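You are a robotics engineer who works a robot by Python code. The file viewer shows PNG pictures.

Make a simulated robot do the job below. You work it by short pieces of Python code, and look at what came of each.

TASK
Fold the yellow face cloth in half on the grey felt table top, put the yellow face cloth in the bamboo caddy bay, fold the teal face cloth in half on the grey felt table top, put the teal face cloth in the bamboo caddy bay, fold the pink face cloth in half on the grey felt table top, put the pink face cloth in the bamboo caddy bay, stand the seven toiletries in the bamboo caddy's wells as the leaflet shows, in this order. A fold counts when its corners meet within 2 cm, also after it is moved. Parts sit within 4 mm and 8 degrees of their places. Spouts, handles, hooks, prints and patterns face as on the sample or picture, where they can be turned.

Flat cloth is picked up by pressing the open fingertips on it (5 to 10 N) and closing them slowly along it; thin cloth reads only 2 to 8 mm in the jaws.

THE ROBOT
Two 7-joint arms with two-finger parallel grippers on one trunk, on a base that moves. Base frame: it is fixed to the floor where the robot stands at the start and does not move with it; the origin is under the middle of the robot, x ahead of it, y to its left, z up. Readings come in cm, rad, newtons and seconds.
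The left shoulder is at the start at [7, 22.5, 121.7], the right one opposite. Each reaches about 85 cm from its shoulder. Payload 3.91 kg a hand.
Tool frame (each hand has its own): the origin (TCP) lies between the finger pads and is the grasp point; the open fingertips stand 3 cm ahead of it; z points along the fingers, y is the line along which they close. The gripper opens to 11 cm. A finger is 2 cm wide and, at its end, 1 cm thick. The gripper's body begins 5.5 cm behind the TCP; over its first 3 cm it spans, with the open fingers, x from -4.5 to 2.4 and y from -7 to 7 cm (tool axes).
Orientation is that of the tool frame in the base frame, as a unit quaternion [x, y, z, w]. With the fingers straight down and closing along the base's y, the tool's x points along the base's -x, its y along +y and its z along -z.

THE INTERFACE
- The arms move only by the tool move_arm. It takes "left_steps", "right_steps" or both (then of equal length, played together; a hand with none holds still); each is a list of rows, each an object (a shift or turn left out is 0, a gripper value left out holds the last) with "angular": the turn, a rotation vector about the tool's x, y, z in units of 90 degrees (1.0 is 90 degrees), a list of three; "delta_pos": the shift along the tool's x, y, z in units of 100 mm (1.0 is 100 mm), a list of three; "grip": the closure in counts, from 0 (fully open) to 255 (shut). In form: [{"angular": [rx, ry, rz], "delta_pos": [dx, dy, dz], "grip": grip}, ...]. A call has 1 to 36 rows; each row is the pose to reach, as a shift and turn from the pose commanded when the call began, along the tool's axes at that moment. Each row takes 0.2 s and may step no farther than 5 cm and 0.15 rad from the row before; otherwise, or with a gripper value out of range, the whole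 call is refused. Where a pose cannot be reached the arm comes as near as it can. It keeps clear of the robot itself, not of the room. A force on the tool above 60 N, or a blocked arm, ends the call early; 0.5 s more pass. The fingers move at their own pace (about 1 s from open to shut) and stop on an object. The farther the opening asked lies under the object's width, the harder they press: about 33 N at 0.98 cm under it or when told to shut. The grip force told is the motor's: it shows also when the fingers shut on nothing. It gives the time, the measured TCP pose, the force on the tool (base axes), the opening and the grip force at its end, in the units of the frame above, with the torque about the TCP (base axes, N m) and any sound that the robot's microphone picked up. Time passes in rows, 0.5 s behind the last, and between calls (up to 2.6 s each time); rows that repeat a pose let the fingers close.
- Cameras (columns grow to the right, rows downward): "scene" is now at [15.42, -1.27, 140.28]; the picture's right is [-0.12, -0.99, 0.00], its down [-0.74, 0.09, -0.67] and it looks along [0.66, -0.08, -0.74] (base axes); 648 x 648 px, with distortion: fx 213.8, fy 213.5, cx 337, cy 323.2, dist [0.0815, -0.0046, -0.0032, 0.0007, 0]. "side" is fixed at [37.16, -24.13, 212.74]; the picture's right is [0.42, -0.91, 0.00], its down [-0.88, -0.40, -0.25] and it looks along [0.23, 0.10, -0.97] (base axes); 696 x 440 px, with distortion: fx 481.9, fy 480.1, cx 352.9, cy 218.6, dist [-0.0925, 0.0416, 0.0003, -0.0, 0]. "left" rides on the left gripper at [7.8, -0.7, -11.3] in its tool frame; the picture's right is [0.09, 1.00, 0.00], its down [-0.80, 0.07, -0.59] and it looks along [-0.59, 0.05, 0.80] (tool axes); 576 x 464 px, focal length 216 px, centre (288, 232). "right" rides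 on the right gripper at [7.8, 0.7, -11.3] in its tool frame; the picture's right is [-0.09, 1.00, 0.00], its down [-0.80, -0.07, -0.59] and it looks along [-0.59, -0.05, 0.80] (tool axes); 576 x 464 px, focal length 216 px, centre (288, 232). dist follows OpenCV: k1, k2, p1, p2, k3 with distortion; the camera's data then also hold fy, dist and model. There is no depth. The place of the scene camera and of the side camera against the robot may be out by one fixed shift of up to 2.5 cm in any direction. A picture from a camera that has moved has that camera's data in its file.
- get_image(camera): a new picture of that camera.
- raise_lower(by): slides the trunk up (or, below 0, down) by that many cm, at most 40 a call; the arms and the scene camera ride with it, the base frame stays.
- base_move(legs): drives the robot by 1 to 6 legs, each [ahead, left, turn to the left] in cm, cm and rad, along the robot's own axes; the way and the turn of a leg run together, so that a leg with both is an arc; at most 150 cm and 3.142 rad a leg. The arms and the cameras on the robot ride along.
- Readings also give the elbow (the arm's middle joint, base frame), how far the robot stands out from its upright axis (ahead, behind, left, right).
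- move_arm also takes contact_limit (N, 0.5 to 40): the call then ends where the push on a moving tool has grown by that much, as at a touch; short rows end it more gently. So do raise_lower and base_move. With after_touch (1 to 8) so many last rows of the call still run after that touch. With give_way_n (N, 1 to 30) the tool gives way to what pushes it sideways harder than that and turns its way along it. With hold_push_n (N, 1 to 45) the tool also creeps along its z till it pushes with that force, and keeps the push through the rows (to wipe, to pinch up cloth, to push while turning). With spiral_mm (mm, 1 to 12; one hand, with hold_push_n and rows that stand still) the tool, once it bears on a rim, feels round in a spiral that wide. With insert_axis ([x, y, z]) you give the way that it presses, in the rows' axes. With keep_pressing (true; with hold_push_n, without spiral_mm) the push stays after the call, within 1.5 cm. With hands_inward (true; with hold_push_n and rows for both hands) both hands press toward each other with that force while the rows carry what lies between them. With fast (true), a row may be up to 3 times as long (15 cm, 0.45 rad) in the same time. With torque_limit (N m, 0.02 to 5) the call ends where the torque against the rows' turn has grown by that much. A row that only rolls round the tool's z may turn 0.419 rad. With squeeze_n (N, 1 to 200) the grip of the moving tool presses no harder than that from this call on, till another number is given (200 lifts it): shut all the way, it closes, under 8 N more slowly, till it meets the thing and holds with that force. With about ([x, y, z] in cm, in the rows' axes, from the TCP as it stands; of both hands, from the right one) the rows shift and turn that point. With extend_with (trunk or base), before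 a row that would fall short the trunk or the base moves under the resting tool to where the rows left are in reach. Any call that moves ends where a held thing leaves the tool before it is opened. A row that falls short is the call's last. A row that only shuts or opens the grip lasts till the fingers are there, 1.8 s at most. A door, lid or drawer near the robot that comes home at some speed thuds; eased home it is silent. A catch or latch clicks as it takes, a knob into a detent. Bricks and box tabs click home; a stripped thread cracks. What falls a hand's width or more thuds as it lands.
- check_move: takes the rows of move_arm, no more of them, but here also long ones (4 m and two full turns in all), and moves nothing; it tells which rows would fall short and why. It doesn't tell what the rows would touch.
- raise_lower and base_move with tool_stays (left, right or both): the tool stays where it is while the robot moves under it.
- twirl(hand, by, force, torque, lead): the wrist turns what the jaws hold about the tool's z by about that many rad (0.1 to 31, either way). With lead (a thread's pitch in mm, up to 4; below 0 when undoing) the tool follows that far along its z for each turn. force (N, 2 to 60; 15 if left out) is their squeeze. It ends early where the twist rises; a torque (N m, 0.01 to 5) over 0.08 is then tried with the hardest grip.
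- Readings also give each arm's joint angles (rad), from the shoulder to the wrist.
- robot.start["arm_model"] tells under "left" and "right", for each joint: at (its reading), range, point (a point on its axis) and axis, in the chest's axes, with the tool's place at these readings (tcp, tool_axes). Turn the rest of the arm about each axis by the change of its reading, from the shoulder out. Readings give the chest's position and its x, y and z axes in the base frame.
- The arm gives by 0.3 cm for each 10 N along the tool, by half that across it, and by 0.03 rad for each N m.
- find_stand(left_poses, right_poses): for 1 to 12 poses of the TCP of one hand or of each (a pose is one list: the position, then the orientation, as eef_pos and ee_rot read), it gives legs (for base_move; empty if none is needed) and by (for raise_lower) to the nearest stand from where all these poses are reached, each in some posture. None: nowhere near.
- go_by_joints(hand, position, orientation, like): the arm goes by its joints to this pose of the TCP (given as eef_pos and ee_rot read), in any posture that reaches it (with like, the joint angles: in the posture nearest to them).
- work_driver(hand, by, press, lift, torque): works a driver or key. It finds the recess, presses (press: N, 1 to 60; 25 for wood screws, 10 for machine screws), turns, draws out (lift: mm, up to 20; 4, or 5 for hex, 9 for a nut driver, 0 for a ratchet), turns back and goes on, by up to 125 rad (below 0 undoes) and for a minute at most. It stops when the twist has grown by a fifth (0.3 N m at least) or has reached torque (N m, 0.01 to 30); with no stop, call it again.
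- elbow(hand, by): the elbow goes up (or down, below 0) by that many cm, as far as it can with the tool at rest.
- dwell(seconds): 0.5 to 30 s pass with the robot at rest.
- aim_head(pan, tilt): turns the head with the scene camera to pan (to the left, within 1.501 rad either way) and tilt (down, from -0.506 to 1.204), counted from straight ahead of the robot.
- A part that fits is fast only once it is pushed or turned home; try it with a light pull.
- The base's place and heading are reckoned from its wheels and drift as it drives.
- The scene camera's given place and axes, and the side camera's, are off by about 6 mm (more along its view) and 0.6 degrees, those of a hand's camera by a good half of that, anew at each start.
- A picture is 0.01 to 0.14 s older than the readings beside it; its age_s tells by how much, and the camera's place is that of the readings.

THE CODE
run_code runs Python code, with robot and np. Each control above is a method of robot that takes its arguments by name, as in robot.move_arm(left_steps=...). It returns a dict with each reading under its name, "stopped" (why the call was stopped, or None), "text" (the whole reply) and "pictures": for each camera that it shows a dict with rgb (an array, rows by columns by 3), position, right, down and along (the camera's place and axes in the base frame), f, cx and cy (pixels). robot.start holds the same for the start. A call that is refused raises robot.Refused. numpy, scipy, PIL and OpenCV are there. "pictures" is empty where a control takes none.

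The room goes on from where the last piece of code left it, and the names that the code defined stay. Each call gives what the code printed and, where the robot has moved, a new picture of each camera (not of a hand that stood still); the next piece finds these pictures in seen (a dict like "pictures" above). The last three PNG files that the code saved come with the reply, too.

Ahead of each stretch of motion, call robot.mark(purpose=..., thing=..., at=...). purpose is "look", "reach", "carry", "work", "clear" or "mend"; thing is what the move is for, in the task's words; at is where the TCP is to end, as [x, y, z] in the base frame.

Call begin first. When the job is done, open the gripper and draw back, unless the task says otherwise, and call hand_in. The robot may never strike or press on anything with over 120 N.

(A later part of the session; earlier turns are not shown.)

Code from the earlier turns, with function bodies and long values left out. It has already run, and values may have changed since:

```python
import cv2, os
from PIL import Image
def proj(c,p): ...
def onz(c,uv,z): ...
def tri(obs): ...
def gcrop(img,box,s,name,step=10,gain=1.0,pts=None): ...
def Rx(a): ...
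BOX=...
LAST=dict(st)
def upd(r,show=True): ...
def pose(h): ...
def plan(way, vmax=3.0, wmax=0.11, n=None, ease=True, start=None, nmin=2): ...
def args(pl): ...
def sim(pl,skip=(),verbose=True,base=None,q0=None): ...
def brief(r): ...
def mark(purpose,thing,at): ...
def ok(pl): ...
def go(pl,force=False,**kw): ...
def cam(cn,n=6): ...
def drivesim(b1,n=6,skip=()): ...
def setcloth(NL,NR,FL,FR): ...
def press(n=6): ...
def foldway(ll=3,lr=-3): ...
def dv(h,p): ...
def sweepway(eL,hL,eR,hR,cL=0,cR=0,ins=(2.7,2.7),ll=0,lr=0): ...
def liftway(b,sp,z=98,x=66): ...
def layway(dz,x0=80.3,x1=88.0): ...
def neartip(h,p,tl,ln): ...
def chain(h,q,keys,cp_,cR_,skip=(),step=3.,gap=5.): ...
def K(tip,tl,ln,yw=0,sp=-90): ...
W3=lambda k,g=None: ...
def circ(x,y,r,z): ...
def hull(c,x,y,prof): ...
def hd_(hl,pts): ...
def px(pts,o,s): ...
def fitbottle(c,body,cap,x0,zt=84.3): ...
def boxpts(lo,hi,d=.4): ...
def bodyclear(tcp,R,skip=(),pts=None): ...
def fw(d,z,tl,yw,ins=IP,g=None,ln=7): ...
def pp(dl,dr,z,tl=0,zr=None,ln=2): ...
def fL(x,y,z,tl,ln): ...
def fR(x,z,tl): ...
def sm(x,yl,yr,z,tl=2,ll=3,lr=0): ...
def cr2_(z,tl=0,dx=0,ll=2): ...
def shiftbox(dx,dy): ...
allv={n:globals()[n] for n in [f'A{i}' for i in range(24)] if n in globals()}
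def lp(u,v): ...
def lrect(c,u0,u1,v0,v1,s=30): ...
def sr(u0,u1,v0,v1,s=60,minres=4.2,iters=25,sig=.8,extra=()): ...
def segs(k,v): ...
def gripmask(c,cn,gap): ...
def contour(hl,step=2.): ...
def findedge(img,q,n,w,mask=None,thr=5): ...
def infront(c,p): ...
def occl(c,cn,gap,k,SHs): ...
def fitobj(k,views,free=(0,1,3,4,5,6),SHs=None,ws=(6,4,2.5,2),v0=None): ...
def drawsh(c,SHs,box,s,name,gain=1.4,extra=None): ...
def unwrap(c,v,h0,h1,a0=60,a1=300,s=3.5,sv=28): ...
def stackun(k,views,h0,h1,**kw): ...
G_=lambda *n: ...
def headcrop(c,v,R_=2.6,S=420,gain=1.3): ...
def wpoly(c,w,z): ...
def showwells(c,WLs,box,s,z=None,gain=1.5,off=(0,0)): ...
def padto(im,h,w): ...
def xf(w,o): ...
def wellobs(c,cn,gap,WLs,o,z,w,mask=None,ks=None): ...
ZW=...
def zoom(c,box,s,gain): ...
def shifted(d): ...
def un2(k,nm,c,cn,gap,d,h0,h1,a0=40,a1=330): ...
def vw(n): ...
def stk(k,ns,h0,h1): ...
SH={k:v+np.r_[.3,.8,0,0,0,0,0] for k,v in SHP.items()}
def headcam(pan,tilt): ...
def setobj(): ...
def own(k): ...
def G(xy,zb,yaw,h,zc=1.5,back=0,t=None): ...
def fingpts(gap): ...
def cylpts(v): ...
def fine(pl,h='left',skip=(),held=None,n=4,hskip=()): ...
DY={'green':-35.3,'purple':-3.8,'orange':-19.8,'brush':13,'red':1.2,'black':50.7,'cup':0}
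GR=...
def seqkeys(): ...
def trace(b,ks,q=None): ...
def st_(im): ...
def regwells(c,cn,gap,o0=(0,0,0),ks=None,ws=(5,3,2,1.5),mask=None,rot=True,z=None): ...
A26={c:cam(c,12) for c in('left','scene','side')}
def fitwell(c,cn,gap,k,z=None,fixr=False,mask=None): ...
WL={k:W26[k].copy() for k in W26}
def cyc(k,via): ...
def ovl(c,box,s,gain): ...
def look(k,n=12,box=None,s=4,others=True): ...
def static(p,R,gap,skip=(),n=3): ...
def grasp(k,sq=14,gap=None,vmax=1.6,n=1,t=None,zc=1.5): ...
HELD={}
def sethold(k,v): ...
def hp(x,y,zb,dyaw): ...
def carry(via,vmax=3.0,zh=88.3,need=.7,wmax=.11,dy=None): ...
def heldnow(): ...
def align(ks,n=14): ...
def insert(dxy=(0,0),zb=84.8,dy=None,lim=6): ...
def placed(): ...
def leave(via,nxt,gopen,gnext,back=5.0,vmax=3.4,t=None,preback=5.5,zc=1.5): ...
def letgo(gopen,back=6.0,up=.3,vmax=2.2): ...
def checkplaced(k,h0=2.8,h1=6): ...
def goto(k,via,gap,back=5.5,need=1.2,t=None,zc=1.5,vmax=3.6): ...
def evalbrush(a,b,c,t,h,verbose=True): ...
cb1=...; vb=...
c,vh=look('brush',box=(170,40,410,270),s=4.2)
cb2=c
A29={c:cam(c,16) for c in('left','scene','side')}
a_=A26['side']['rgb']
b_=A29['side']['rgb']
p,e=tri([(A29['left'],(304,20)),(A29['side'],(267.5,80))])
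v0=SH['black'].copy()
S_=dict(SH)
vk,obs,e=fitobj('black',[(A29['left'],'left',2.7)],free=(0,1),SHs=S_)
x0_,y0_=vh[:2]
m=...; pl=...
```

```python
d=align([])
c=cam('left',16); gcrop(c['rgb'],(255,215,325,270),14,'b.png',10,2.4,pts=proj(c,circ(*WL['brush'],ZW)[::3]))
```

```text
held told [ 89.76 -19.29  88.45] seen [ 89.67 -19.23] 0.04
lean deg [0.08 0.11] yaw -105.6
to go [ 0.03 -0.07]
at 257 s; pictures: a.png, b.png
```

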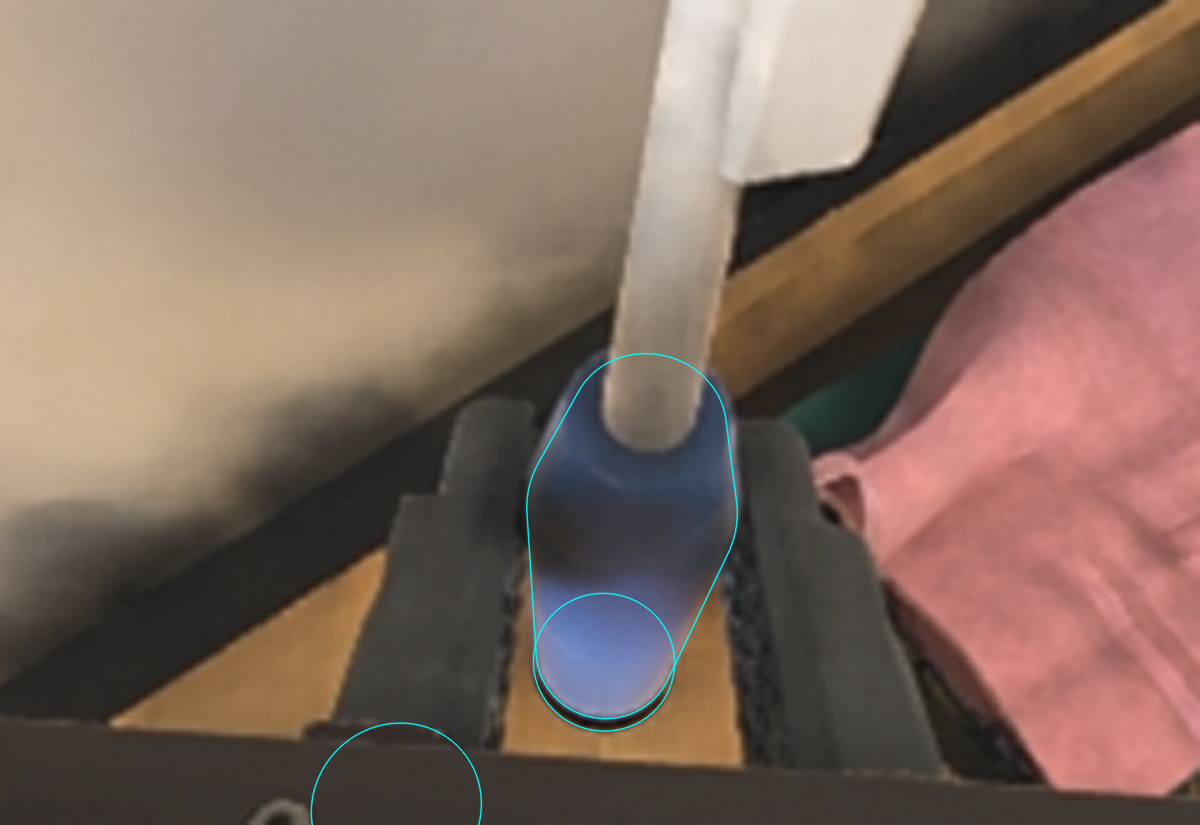

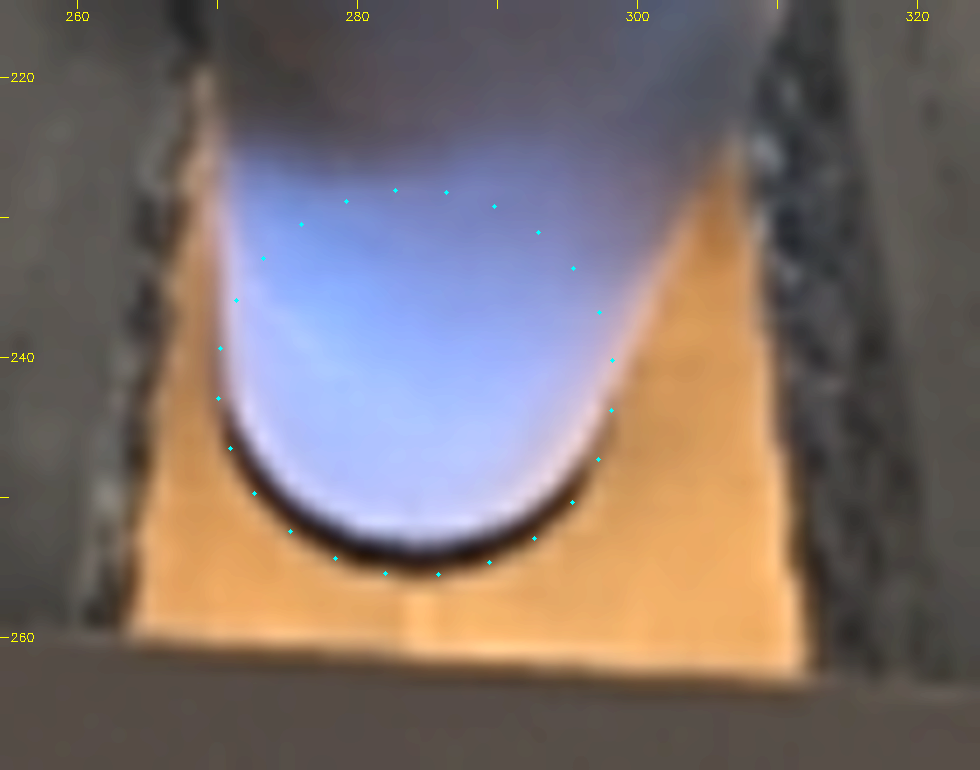

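```python
r=insert(dxy=np.array([.06,-.03]),zb=84.92)
```

```text
[('f:bayL', 1.04), ('b:green', 1.2), ('b:green^', 1.29), ('f:block', 2.91)]
t 259.6 stopped: None
  left tcp [ 88.91 -18.58  93.23] tip [ 90.73 -20.11  91.4 ] F [-3.   0.7  2.5] gap 2.73 gf 12.0 q [ 1.36  0.59 -2.09  1.27 -0.02 -0.27 -1.35] elb [61.0, 14.6, 127.3]
  right tcp [ 65.72 -42.6   97.16] tip [ 67.31 -43.02  94.65] F [0.4 2.4 0. ] gap 4.47 gf 0.0 q [ 0.04  0.03 -0.26  1.86  0.29 -1.31  1.17] elb [20.9, -36.0, 103.7]
  > left joints allow a turn about the tool's z of: [1.92, -6.283]
bottom [ 89.81 -19.32  85.1 ]
at 260 s; pictures: scene, left, side
```

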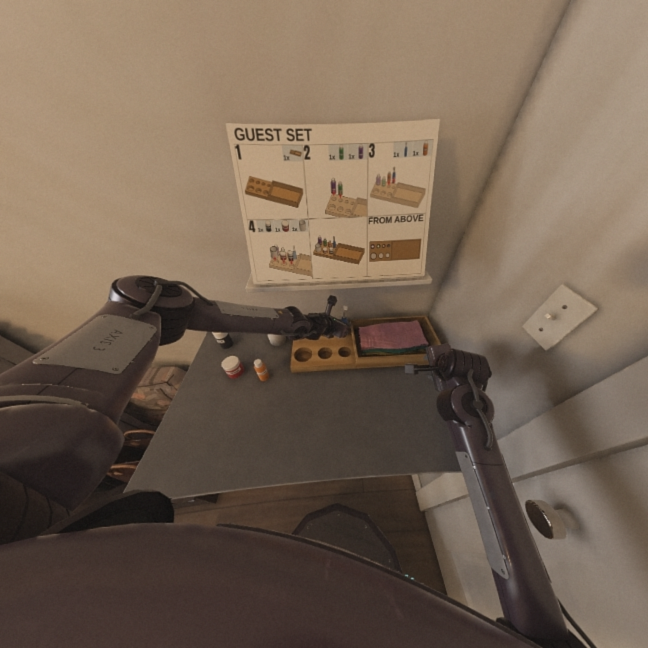

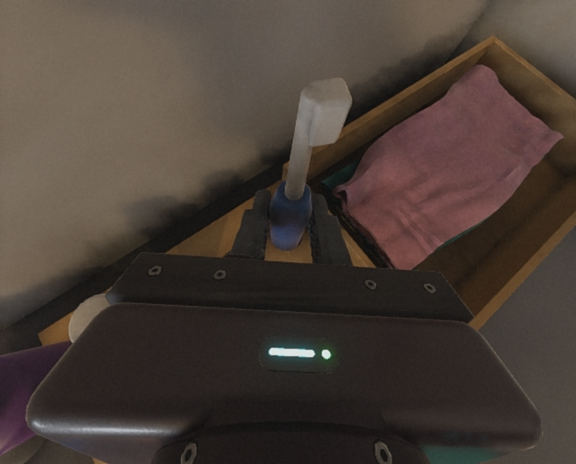

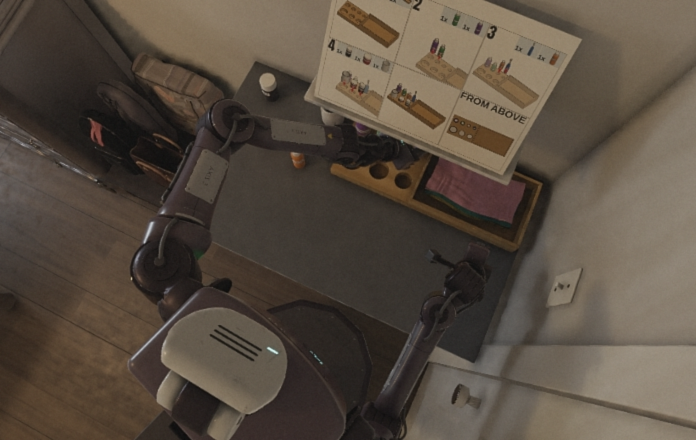

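```python
placed(); w=WL['brush']; HB=7.25
p,R=pose('left')
ys_=np.linspace(-40,28,7)[1:]
way={'left':[W3(G(w[:2],85.05,y_,HB),4.1) for y_ in ys_]}
g0=LAST['left_finger_gap']; LAST['left_finger_gap']=4.1
pl=plan(way,vmax=3,wmax=.13); pl['left'][2].insert(0,(p+[0,0,.15],R,4.1)); sim(pl,skip=own('brush')); m=fine(pl,n=6); LAST['left_finger_gap']=g0
mark('reach','toothbrush',pl['left'][2][-1][0])
if m>.45: r=go(pl)
def headtop(c,v,ht=16.95,R_=1.6,S=640):
    a=np.linspace(R_,-R_,S); Y,X=np.meshgrid(a,a); uv=proj(c,np.c_[v[0]+X.ravel(),v[1]+Y.ravel(),np.full(S*S,v[2]+ht)]).reshape(S,S,2).astype(np.float32)
    im=st_(cv2.remap(c['rgb'],uv[...,0],uv[...,1],cv2.INTER_LANCZOS4)); cv2.drawMarker(im,(S//2,S//2),(0,255,255),0,20); return im
c,vh=look('brush',box=(170,40,410,270),s=4.2)
Image.fromarray(np.hstack([headtop(cb2,HELD['v']),headtop(c,SH['brush'])])).save('b.png')
```

```text
left 13 rows; ik err 0.0 margin 0.47 q [ 1.07  0.07 -1.39  0.71 -0.65 -1.26 -0.73] [('f:bayL', 1.1), ('green^', 1.1), ('shelf', 1.4), ('green', 1.9)]
arms apart 9.8
[('f:brush', 0.62), ('f:brush^', 0.82), ('f:bayL', 0.89), ('b:green^', 1.22), ('b:green', 1.43), ('f:brush^^', 1.59)]
t 263.3 stopped: None
  left tcp [ 88.65 -19.83  92.97] tip [ 90.74 -18.72  91.12] F [-1.3  0.5 -1.8] gap 4.11 gf 0.1 q [ 1.06  0.08 -1.38  0.73 -0.6  -1.27 -0.77] elb [57.5, -0.0, 119.2]
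  right tcp [ 65.74 -42.66  97.13] tip [ 67.33 -43.07  94.62] F [0.5 2.4 0. ] gap 4.47 gf 0.1 q [ 0.04  0.03 -0.26  1.87  0.29 -1.31  1.17] elb [20.9, -36.0, 103.7]
  > left joints allow a turn about the tool's z of: [3.142, -4.363]
brush [ 89.97 -19.27] moved [0.26 0.03] 0.33 [68]
at 263 s; pictures: scene, left, side, a.png, b.png
```

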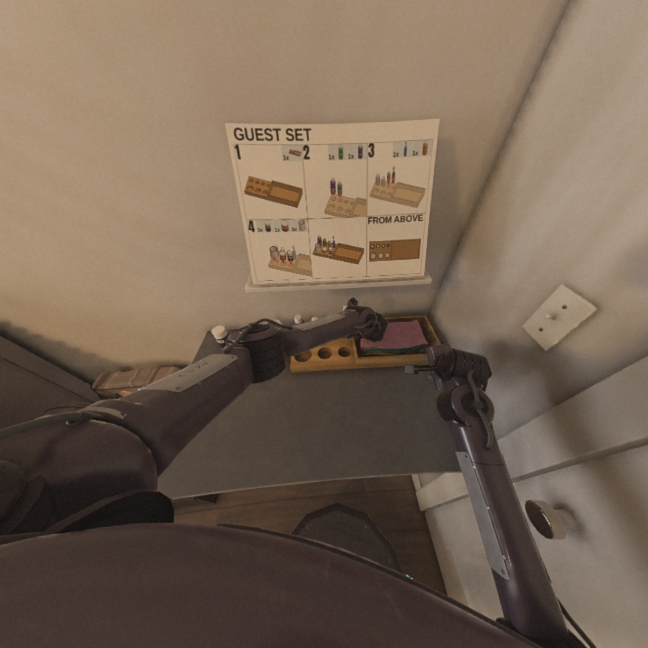

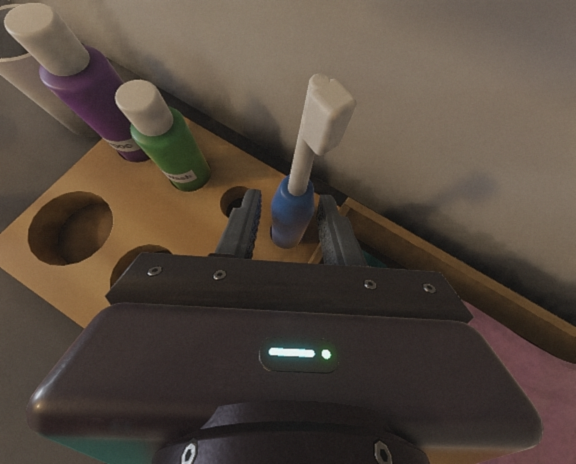

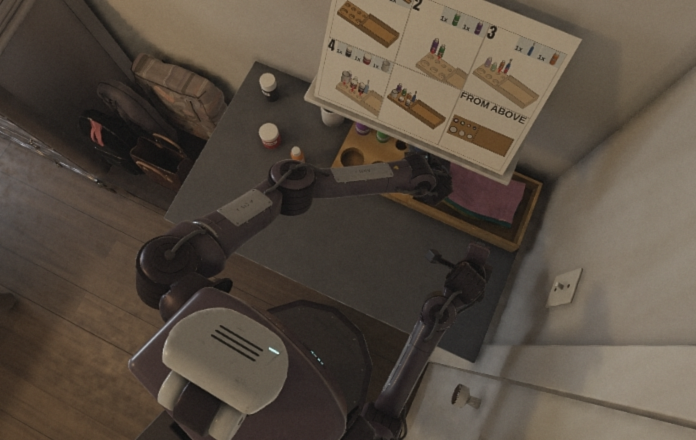

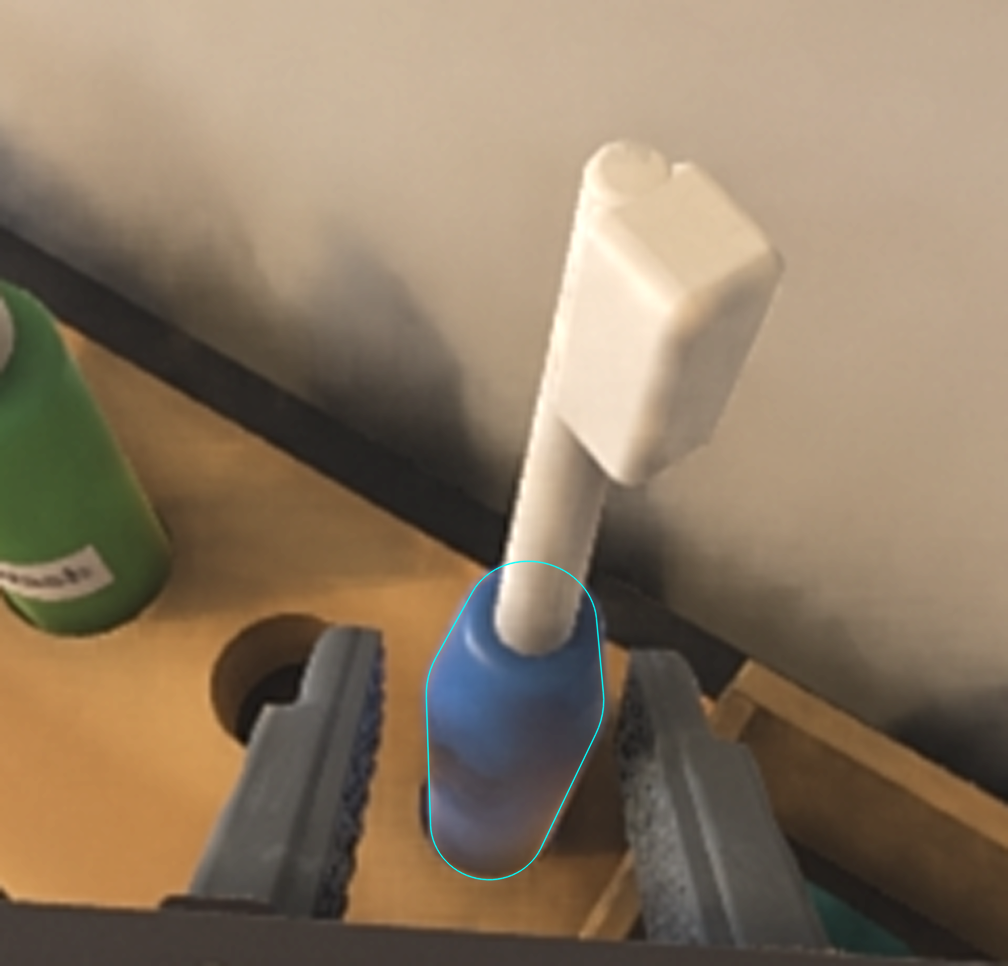

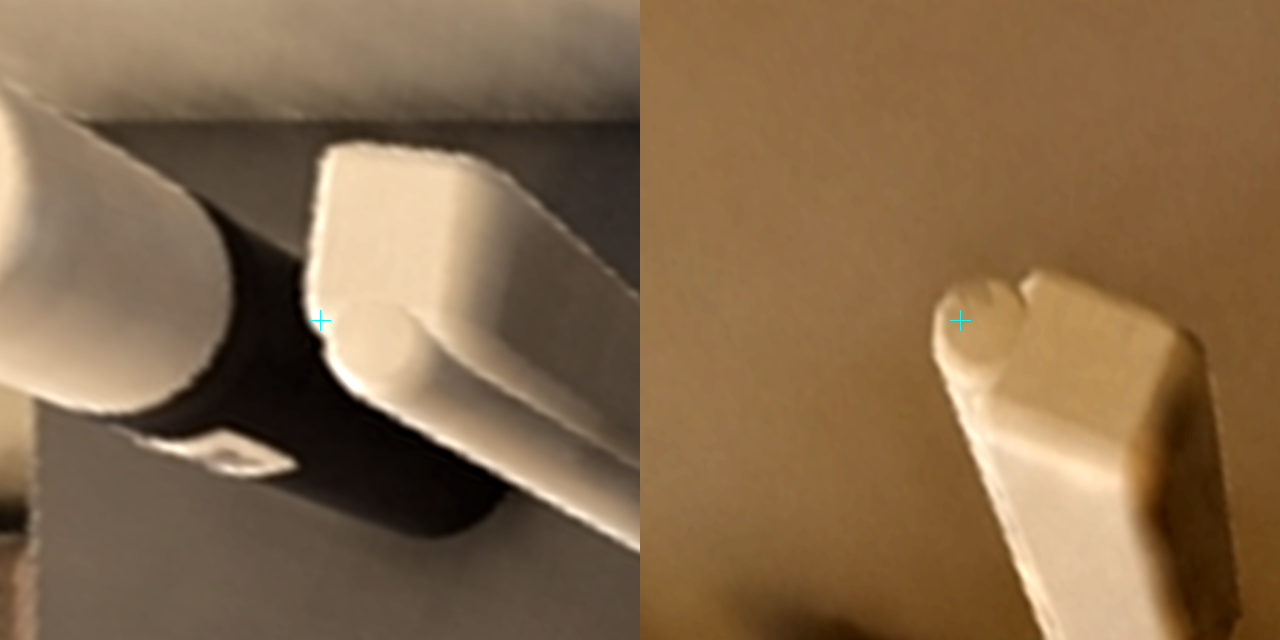

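```python
p,R=pose('left'); v=SH['brush'].copy(); v[2]=85.05; v[:2]=(p+1.5*R[:,2])[:2]; sethold('brush',v)
way={'left':[hp(w[0],w[1],85.05+dz,-68*f) for f,dz in((.1,.12),(.25,.2),(.4,.2),(.55,.2),(.7,.2),(.85,.15),(1,0))]}
pl=plan(way,vmax=3,wmax=.115); g0=LAST['left_finger_gap']; LAST['left_finger_gap']=2.75; sim(pl,skip=own('brush')); m=fine(pl,skip=own('brush')); LAST['left_finger_gap']=g0
pl['left'][2].insert(0,(p,R,0.)); o,t_=ok(pl); print(o,t_)
mark('work','toothbrush',pl['left'][2][-1][0])
if o and m>.7:
    r=upd(robot.move_arm(**args(pl),squeeze_n=14),False); brief(r)
c=cam('left',12); Image.fromarray(np.hstack([headtop(c,SH['brush']),padto(zoom(c,(200,60,400,270),3,1.8),640,600)])).save('b.png'); print(heldnow()[:3])
```

```text
left 13 rows; ik err 0.0 margin 0.45 q [ 1.37  0.59 -2.12  1.27 -0.03 -0.27 -1.33] [('green^', 1.2), ('f:bayL', 1.3), ('shelf', 1.6), ('green', 1.7)]
arms apart 10.1
[('f:bayL', 1.0), ('b:green', 1.14), ('b:green^', 1.29), ('f:bayF', 2.7)]
True every row is in reach
t 268.1 stopped: None
  left tcp [ 88.77 -18.61  92.99] tip [ 90.59 -20.13  91.15] F [-4.4 -0.1 -3.4] gap 2.73 gf 12.6 q [ 1.37  0.59 -2.12  1.27 -0.02 -0.28 -1.33] elb [61.1, 14.4, 127.4]
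  right tcp [ 65.77 -42.59  97.15] tip [ 67.36 -43.    94.64] F [0.  2.4 0.1] gap 4.47 gf 0.0 q [ 0.04  0.03 -0.26  1.86  0.29 -1.31  1.17] elb [20.9, -36.0, 103.7]
  > left joints allow a turn about the tool's z of: [1.92, -6.283]
[ 89.72 -19.36  85.07]
at 268 s; pictures: scene, left, side, t.png, b.png
```

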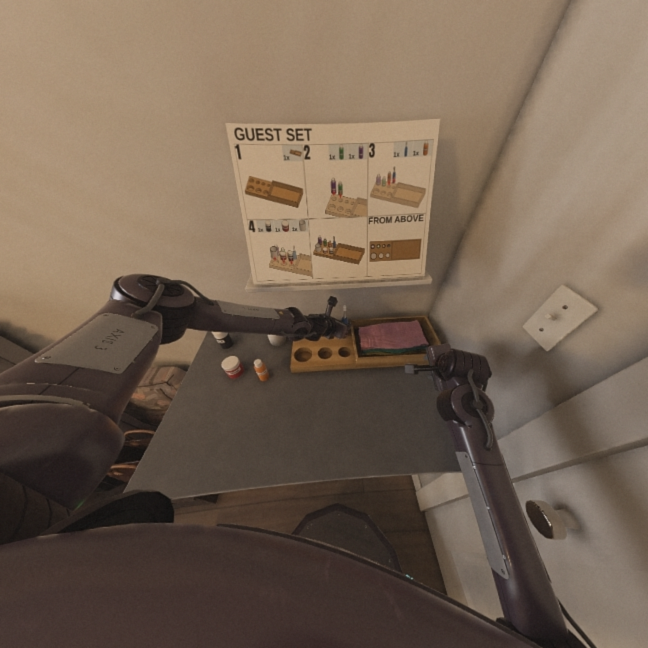

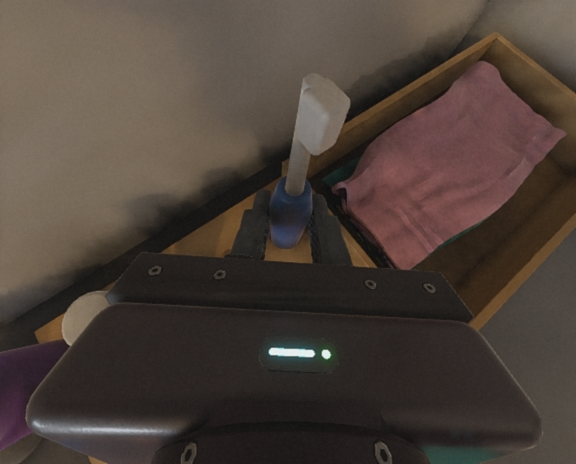

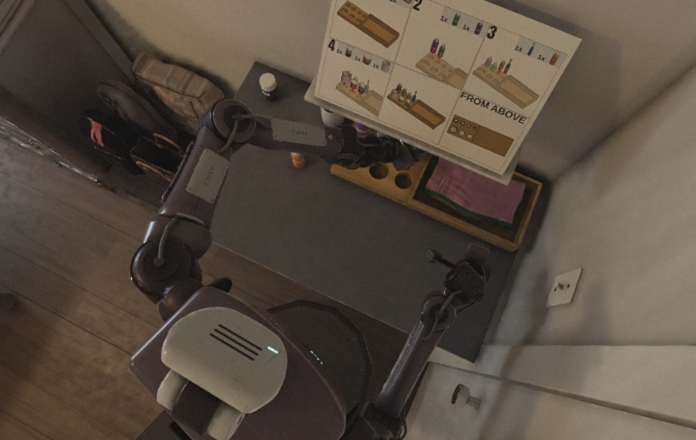

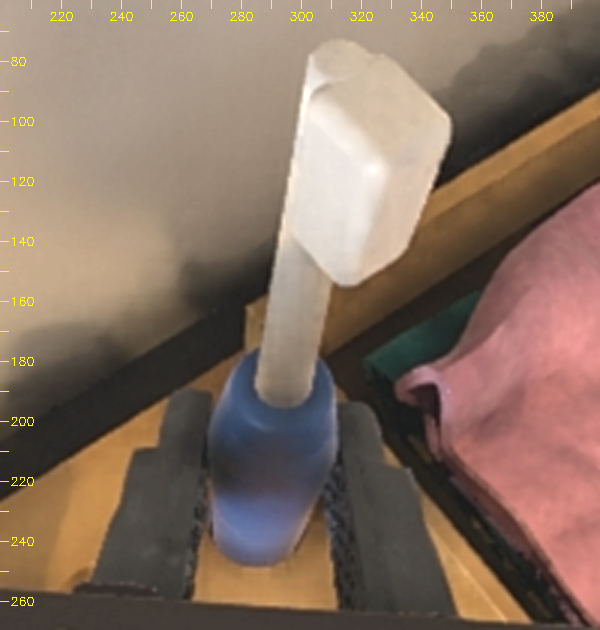

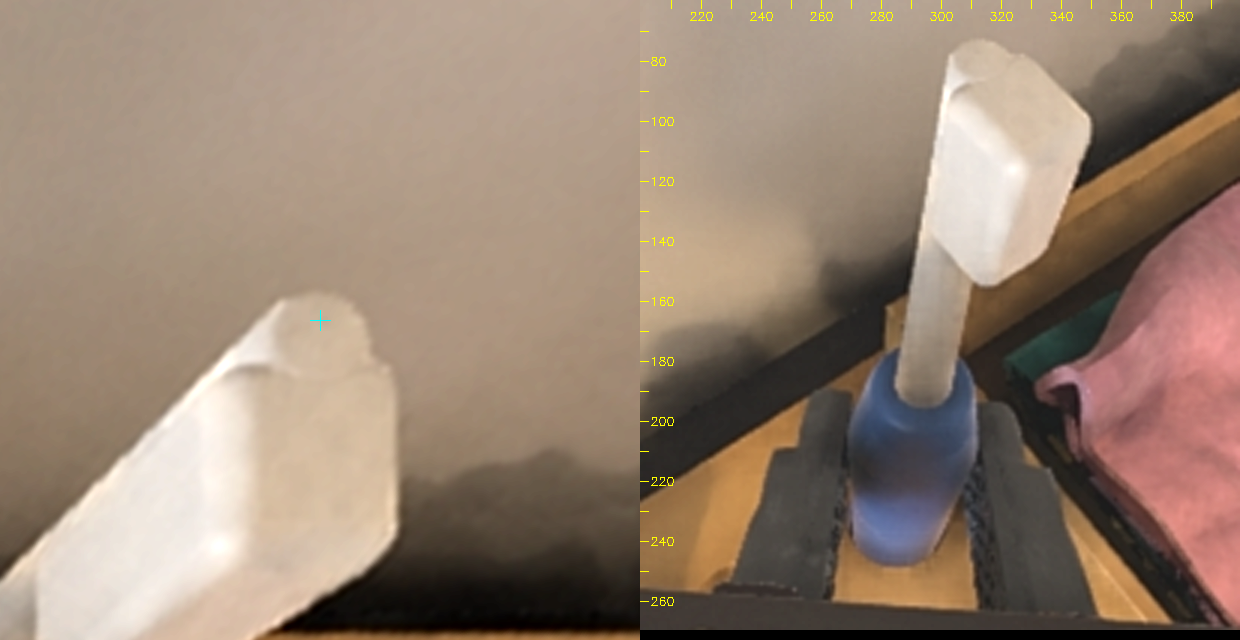

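```python
print({k:np.round(np.array(v,float),2).tolist() for k,v in SH.items()}); print(GR); print(DY); print([ (k,type(v)) for k,v in HELD.items()])
```

```text
{'purple': [89.71, -2.52, 85.0, 2.06, 9.68, 1.27, 12.28], 'green': [89.72, -8.51, 85.0, 1.75, 8.4, 1.19, 10.78], 'orange': [74.0, 9.94, 84.3, 1.65, 6.99, 1.1, 9.15], 'red': [76.95, 20.17, 84.3, 2.56, 3.74, 2.53, 6.0], 'black': [89.82, 26.7, 84.3, 2.26, 5.9, 2.25, 8.56], 'brush': [89.71, -19.3, 85.0, 1.39, 8.04, 0.85, 10.54], 'cup': [90.77, 7.44, 84.3, 3.24, 8.4, 3.21, 8.22]}
{'green': {'h': 7.4, 'yp': 28}, 'purple': {'h': 8.4, 'yp': -3.5}, 'orange': {'h': 5.6, 'yp': 28}, 'brush': {'h': 7.2, 'yp': 66}, 'red': {'h': 4.8, 'yp': -3}, 'black': {'h': 7.0, 'yp': -35}, 'cup': {'h': 6.8, 'yp': 0}}
{'green': -34.5, 'purple': -3.3000000000000114, 'orange': -19.8, 'brush': -106, 'red': 1.2, 'black': 50.7, 'cup': 0}
[('k', <class 'str'>), ('R', <class 'numpy.ndarray'>), ('B', <class 'numpy.ndarray'>), ('pts', <class 'numpy.ndarray'>), ('v', <class 'numpy.ndarray'>)]
at 268 s; pictures: none, as the robot has not moved
```

```python
cs=cam('scene',4); cd=cam('side',4); cl=cam('left',4)
Image.fromarray(cv2.resize(cs['rgb'][180:420,200:460].astype(np.uint8),None,fx=4,fy=4,interpolation=cv2.INTER_CUBIC)).save('a.png')
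Image.fromarray(cv2.resize(cd['rgb'].astype(np.uint8),None,fx=2,fy=2,interpolation=cv2.INTER_CUBIC)).save('b.png')
Image.fromarray(cv2.resize(cl['rgb'].astype(np.uint8),None,fx=2,fy=2,interpolation=cv2.INTER_CUBIC)).save('c.png')
```

```text
at 268 s; pictures: a.png, b.png, c.png
```

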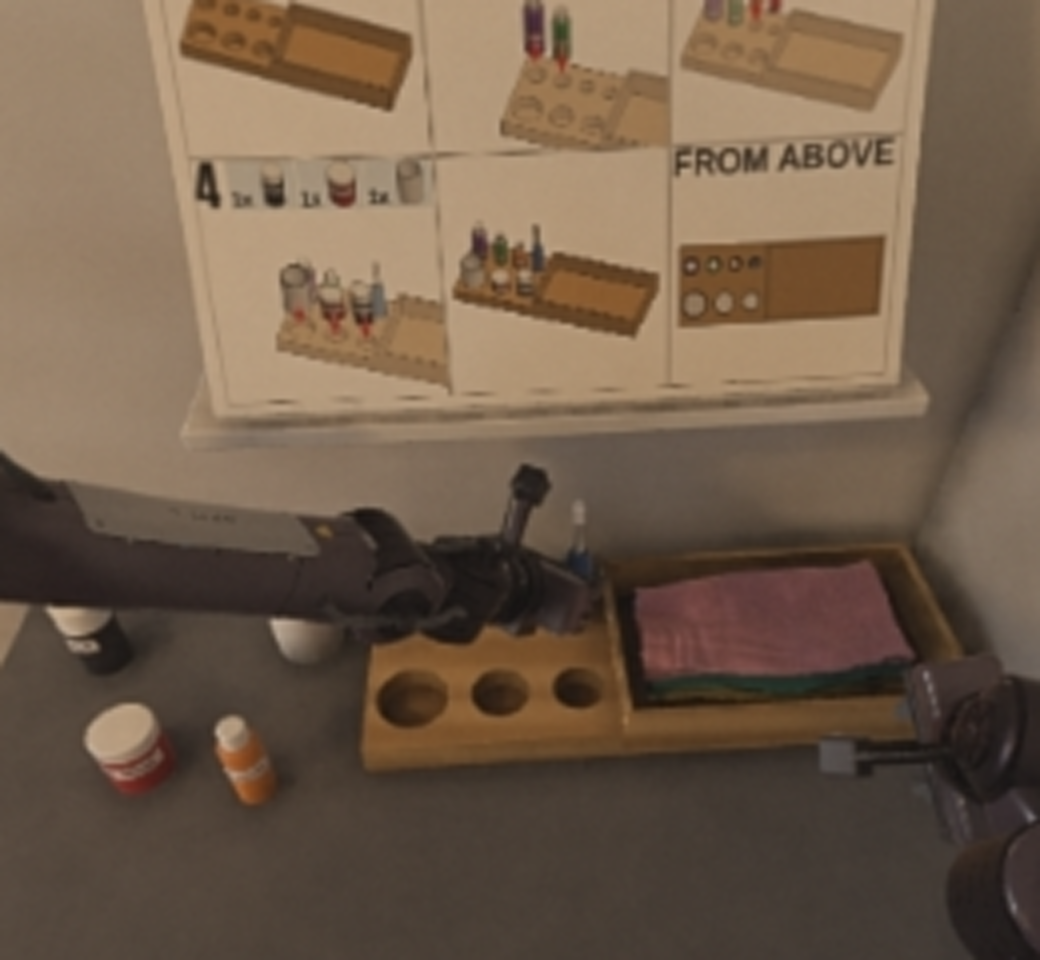

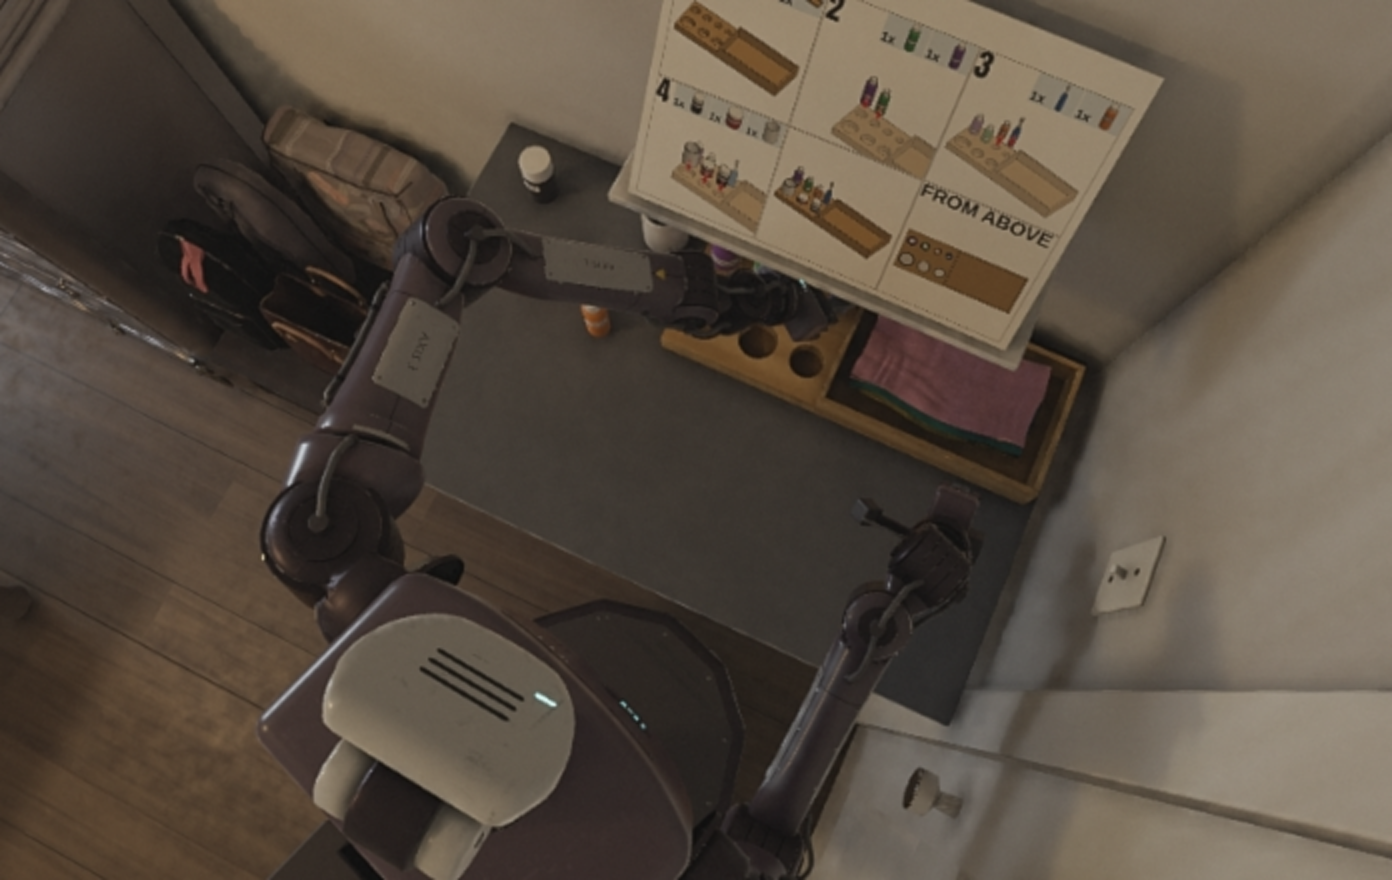

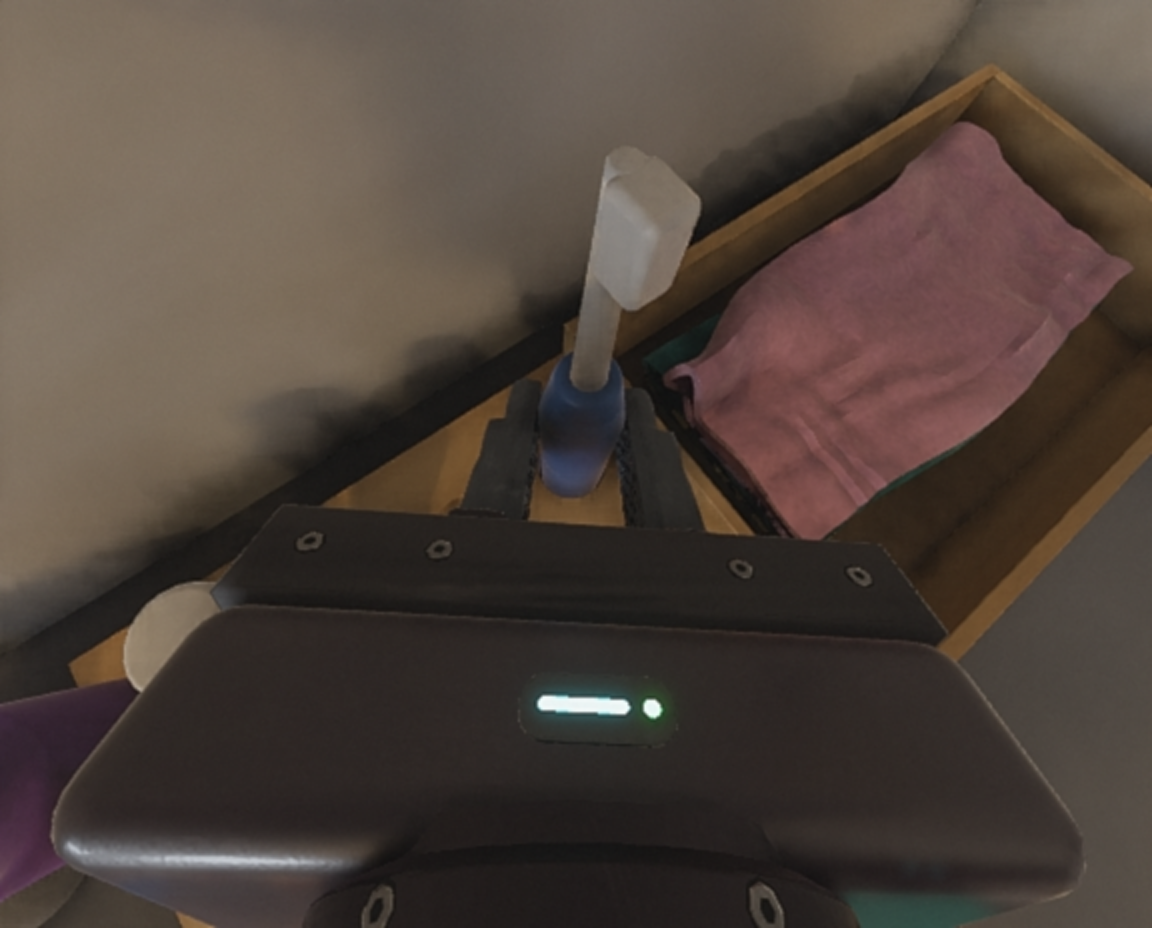

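```python
placed(); r=letgo(4.1)
if r is not None:
    c,v=checkplaced('brush')
```

```text
left 6 rows; ik err 0.0 margin 0.45 q [ 1.47  0.78 -2.12  1.57 -0.07 -0.37 -1.37] [('f:bayL', 1.0), ('green^', 1.3), ('shelf', 1.4), ('green', 1.7)]
arms apart 21.2
[('f:bayL', 0.68), ('b:green', 1.2), ('b:green^', 1.36), ('f:block', 2.84)]
t 270.1 stopped: None
  left tcp [ 85.19 -15.51  97.02] tip [ 87.01 -17.03  95.18] F [-3.6  0.7 -2.5] gap 4.13 gf 0.0 q [ 1.48  0.78 -2.13  1.57 -0.06 -0.37 -1.37] elb [59.8, 19.8, 130.4]
  right tcp [ 65.77 -42.58  97.14] tip [ 67.36 -42.99  94.63] F [0.1 2.3 0.1] gap 4.47 gf 0.1 q [ 0.04  0.03 -0.26  1.86  0.29 -1.31  1.17] elb [21.0, -35.9, 103.7]
  > left joints allow a turn about the tool's z of: [1.92, -6.283]
brush off well [ 0.36 -0.39] 0.56
at 270 s; pictures: scene, left, side, a.png
```

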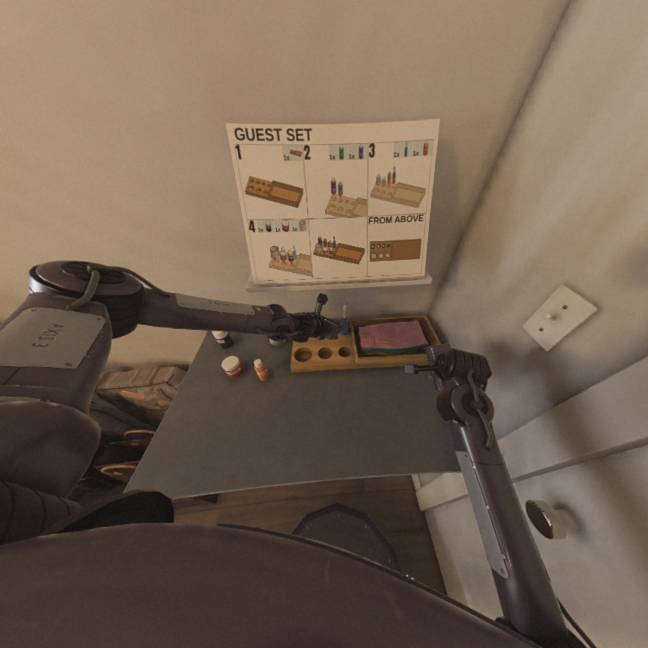

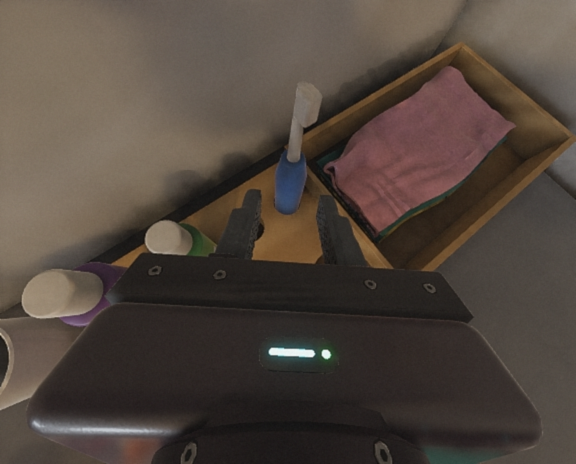

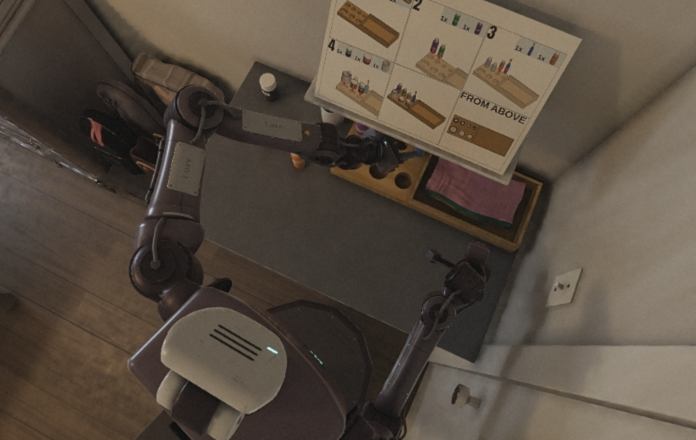

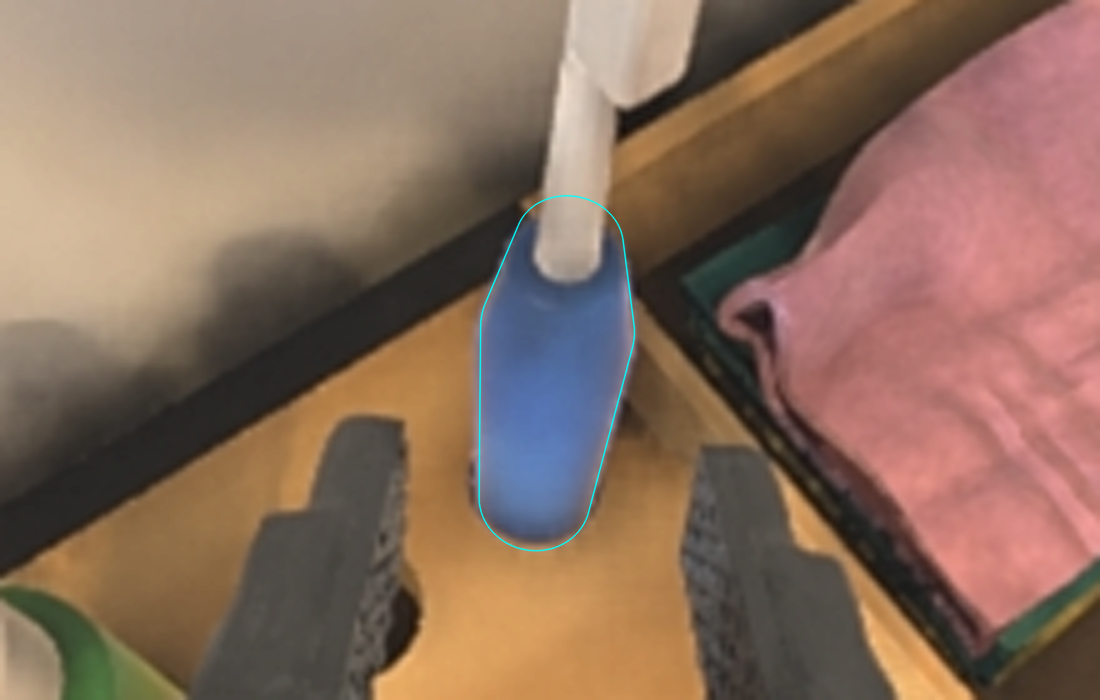

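```python
print(BOX)
w=WL['brush']
ax=proj(c,np.array([[w[0],w[1],z] for z in np.linspace(87.46,102.3,20)]))
im=drawsh(c,{'brush':SH['brush']},(220,60,370,240),6,'a.png',1.7,[wpoly(c,w,ZW)[:,0,:],ax])
```

```text
{'wallR': ([np.float64(-100.45), np.float64(-90.4), np.float64(0.0)], [np.float64(199.55), np.float64(-58.1), np.float64(250.0)]), 'frame': ([np.float64(41.55), np.float64(-90.4), np.float64(0.0)], [np.float64(51.05), np.float64(-56.199999999999996), np.float64(250.0)]), 'knob': ([np.float64(32.05), np.float64(-60.4), np.float64(89.5)], [np.float64(38.349999999999994), np.float64(-52.199999999999996), np.float64(95.6)]), 'switch': ([np.float64(58.55), np.float64(-60.4), np.float64(109.0)], [np.float64(68.55), np.float64(-56.4), np.float64(123.0)]), 'back': ([np.float64(99.05), np.float64(-90.4), np.float64(0.0)], [np.float64(129.55), np.float64(149.6), np.float64(250.0)]), 'shelf': ([76.2, -40.2, 118.2], [100, 6.4, 121]), 'leaf1': ([76.5, -38, 120], [100, 4.5, 126]), 'leaf2': ([79.5, -38, 126], [100, 4.5, 150]), 'table': ([np.float64(44.15), np.float64(-55.6), np.float64(80.5)], [np.float64(99.55), np.float64(37.0), np.float64(84.4)]), 'block': ([75.1, -22.6, 84.4], [95, 0.8, 87.5]), 'bayN': ([np.float64(75.14999999999999), np.float64(-53.699999999999996), np.float64(84.4)], [np.float64(76.14999999999999), np.float64(-22.299999999999997), np.float64(89.7)]), 'bayF': ([np.float64(93.64999999999999), np.float64(-53.699999999999996), np.float64(84.4)], [np.float64(94.75), np.float64(-22.299999999999997), np.float64(89.7)]), 'bayL': ([np.float64(75.14999999999999), np.float64(-23.299999999999997), np.float64(84.4)], [np.float64(94.75), np.float64(-22.299999999999997), np.float64(89.7)]), 'bayR': ([np.float64(75.14999999999999), np.float64(-53.699999999999996), np.float64(84.4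)], [np.float64(94.75), np.float64(-52.6), np.float64(89.7)]), 'brkR': ([np.float64(79.55), np.float64(-39.4), np.float64(116.8)], [np.float64(99.55), np.float64(-35.699999999999996), np.float64(118.5)]), 'brkL': ([np.float64(79.55), np.float64(1.1), np.float64(116.8)], [np.float64(99.55), np.float64(4.6), np.float64(118.5)]), 'plR': ([np.float64(94.55), np.float64(-39.4), np.float64(113.0)], [np.float64(99.55), np.float64(-35.699999999999996), np.float64(118.0)]), 'plL': ([np.float64(94.55), np.float64(1.1), np.float64(113.0)], [np.float64(99.55), np.float64(4.6), np.float64(118.0)]), 'bench': ([np.float64(51.55), np.float64(47.6), np.float64(0.0)], [np.float64(99.55), np.float64(109.6), np.float64(62.0)]), 'wardrobe': ([np.float64(47.55), np.float64(94.6), np.float64(0.0)], [np.float64(99.55), np.float64(199.6), np.float64(200.0)]), 'pink': ([80.3, -50.2, 84.4], [93, -24.8, 89.3])}
at 270 s; pictures: a.png
```

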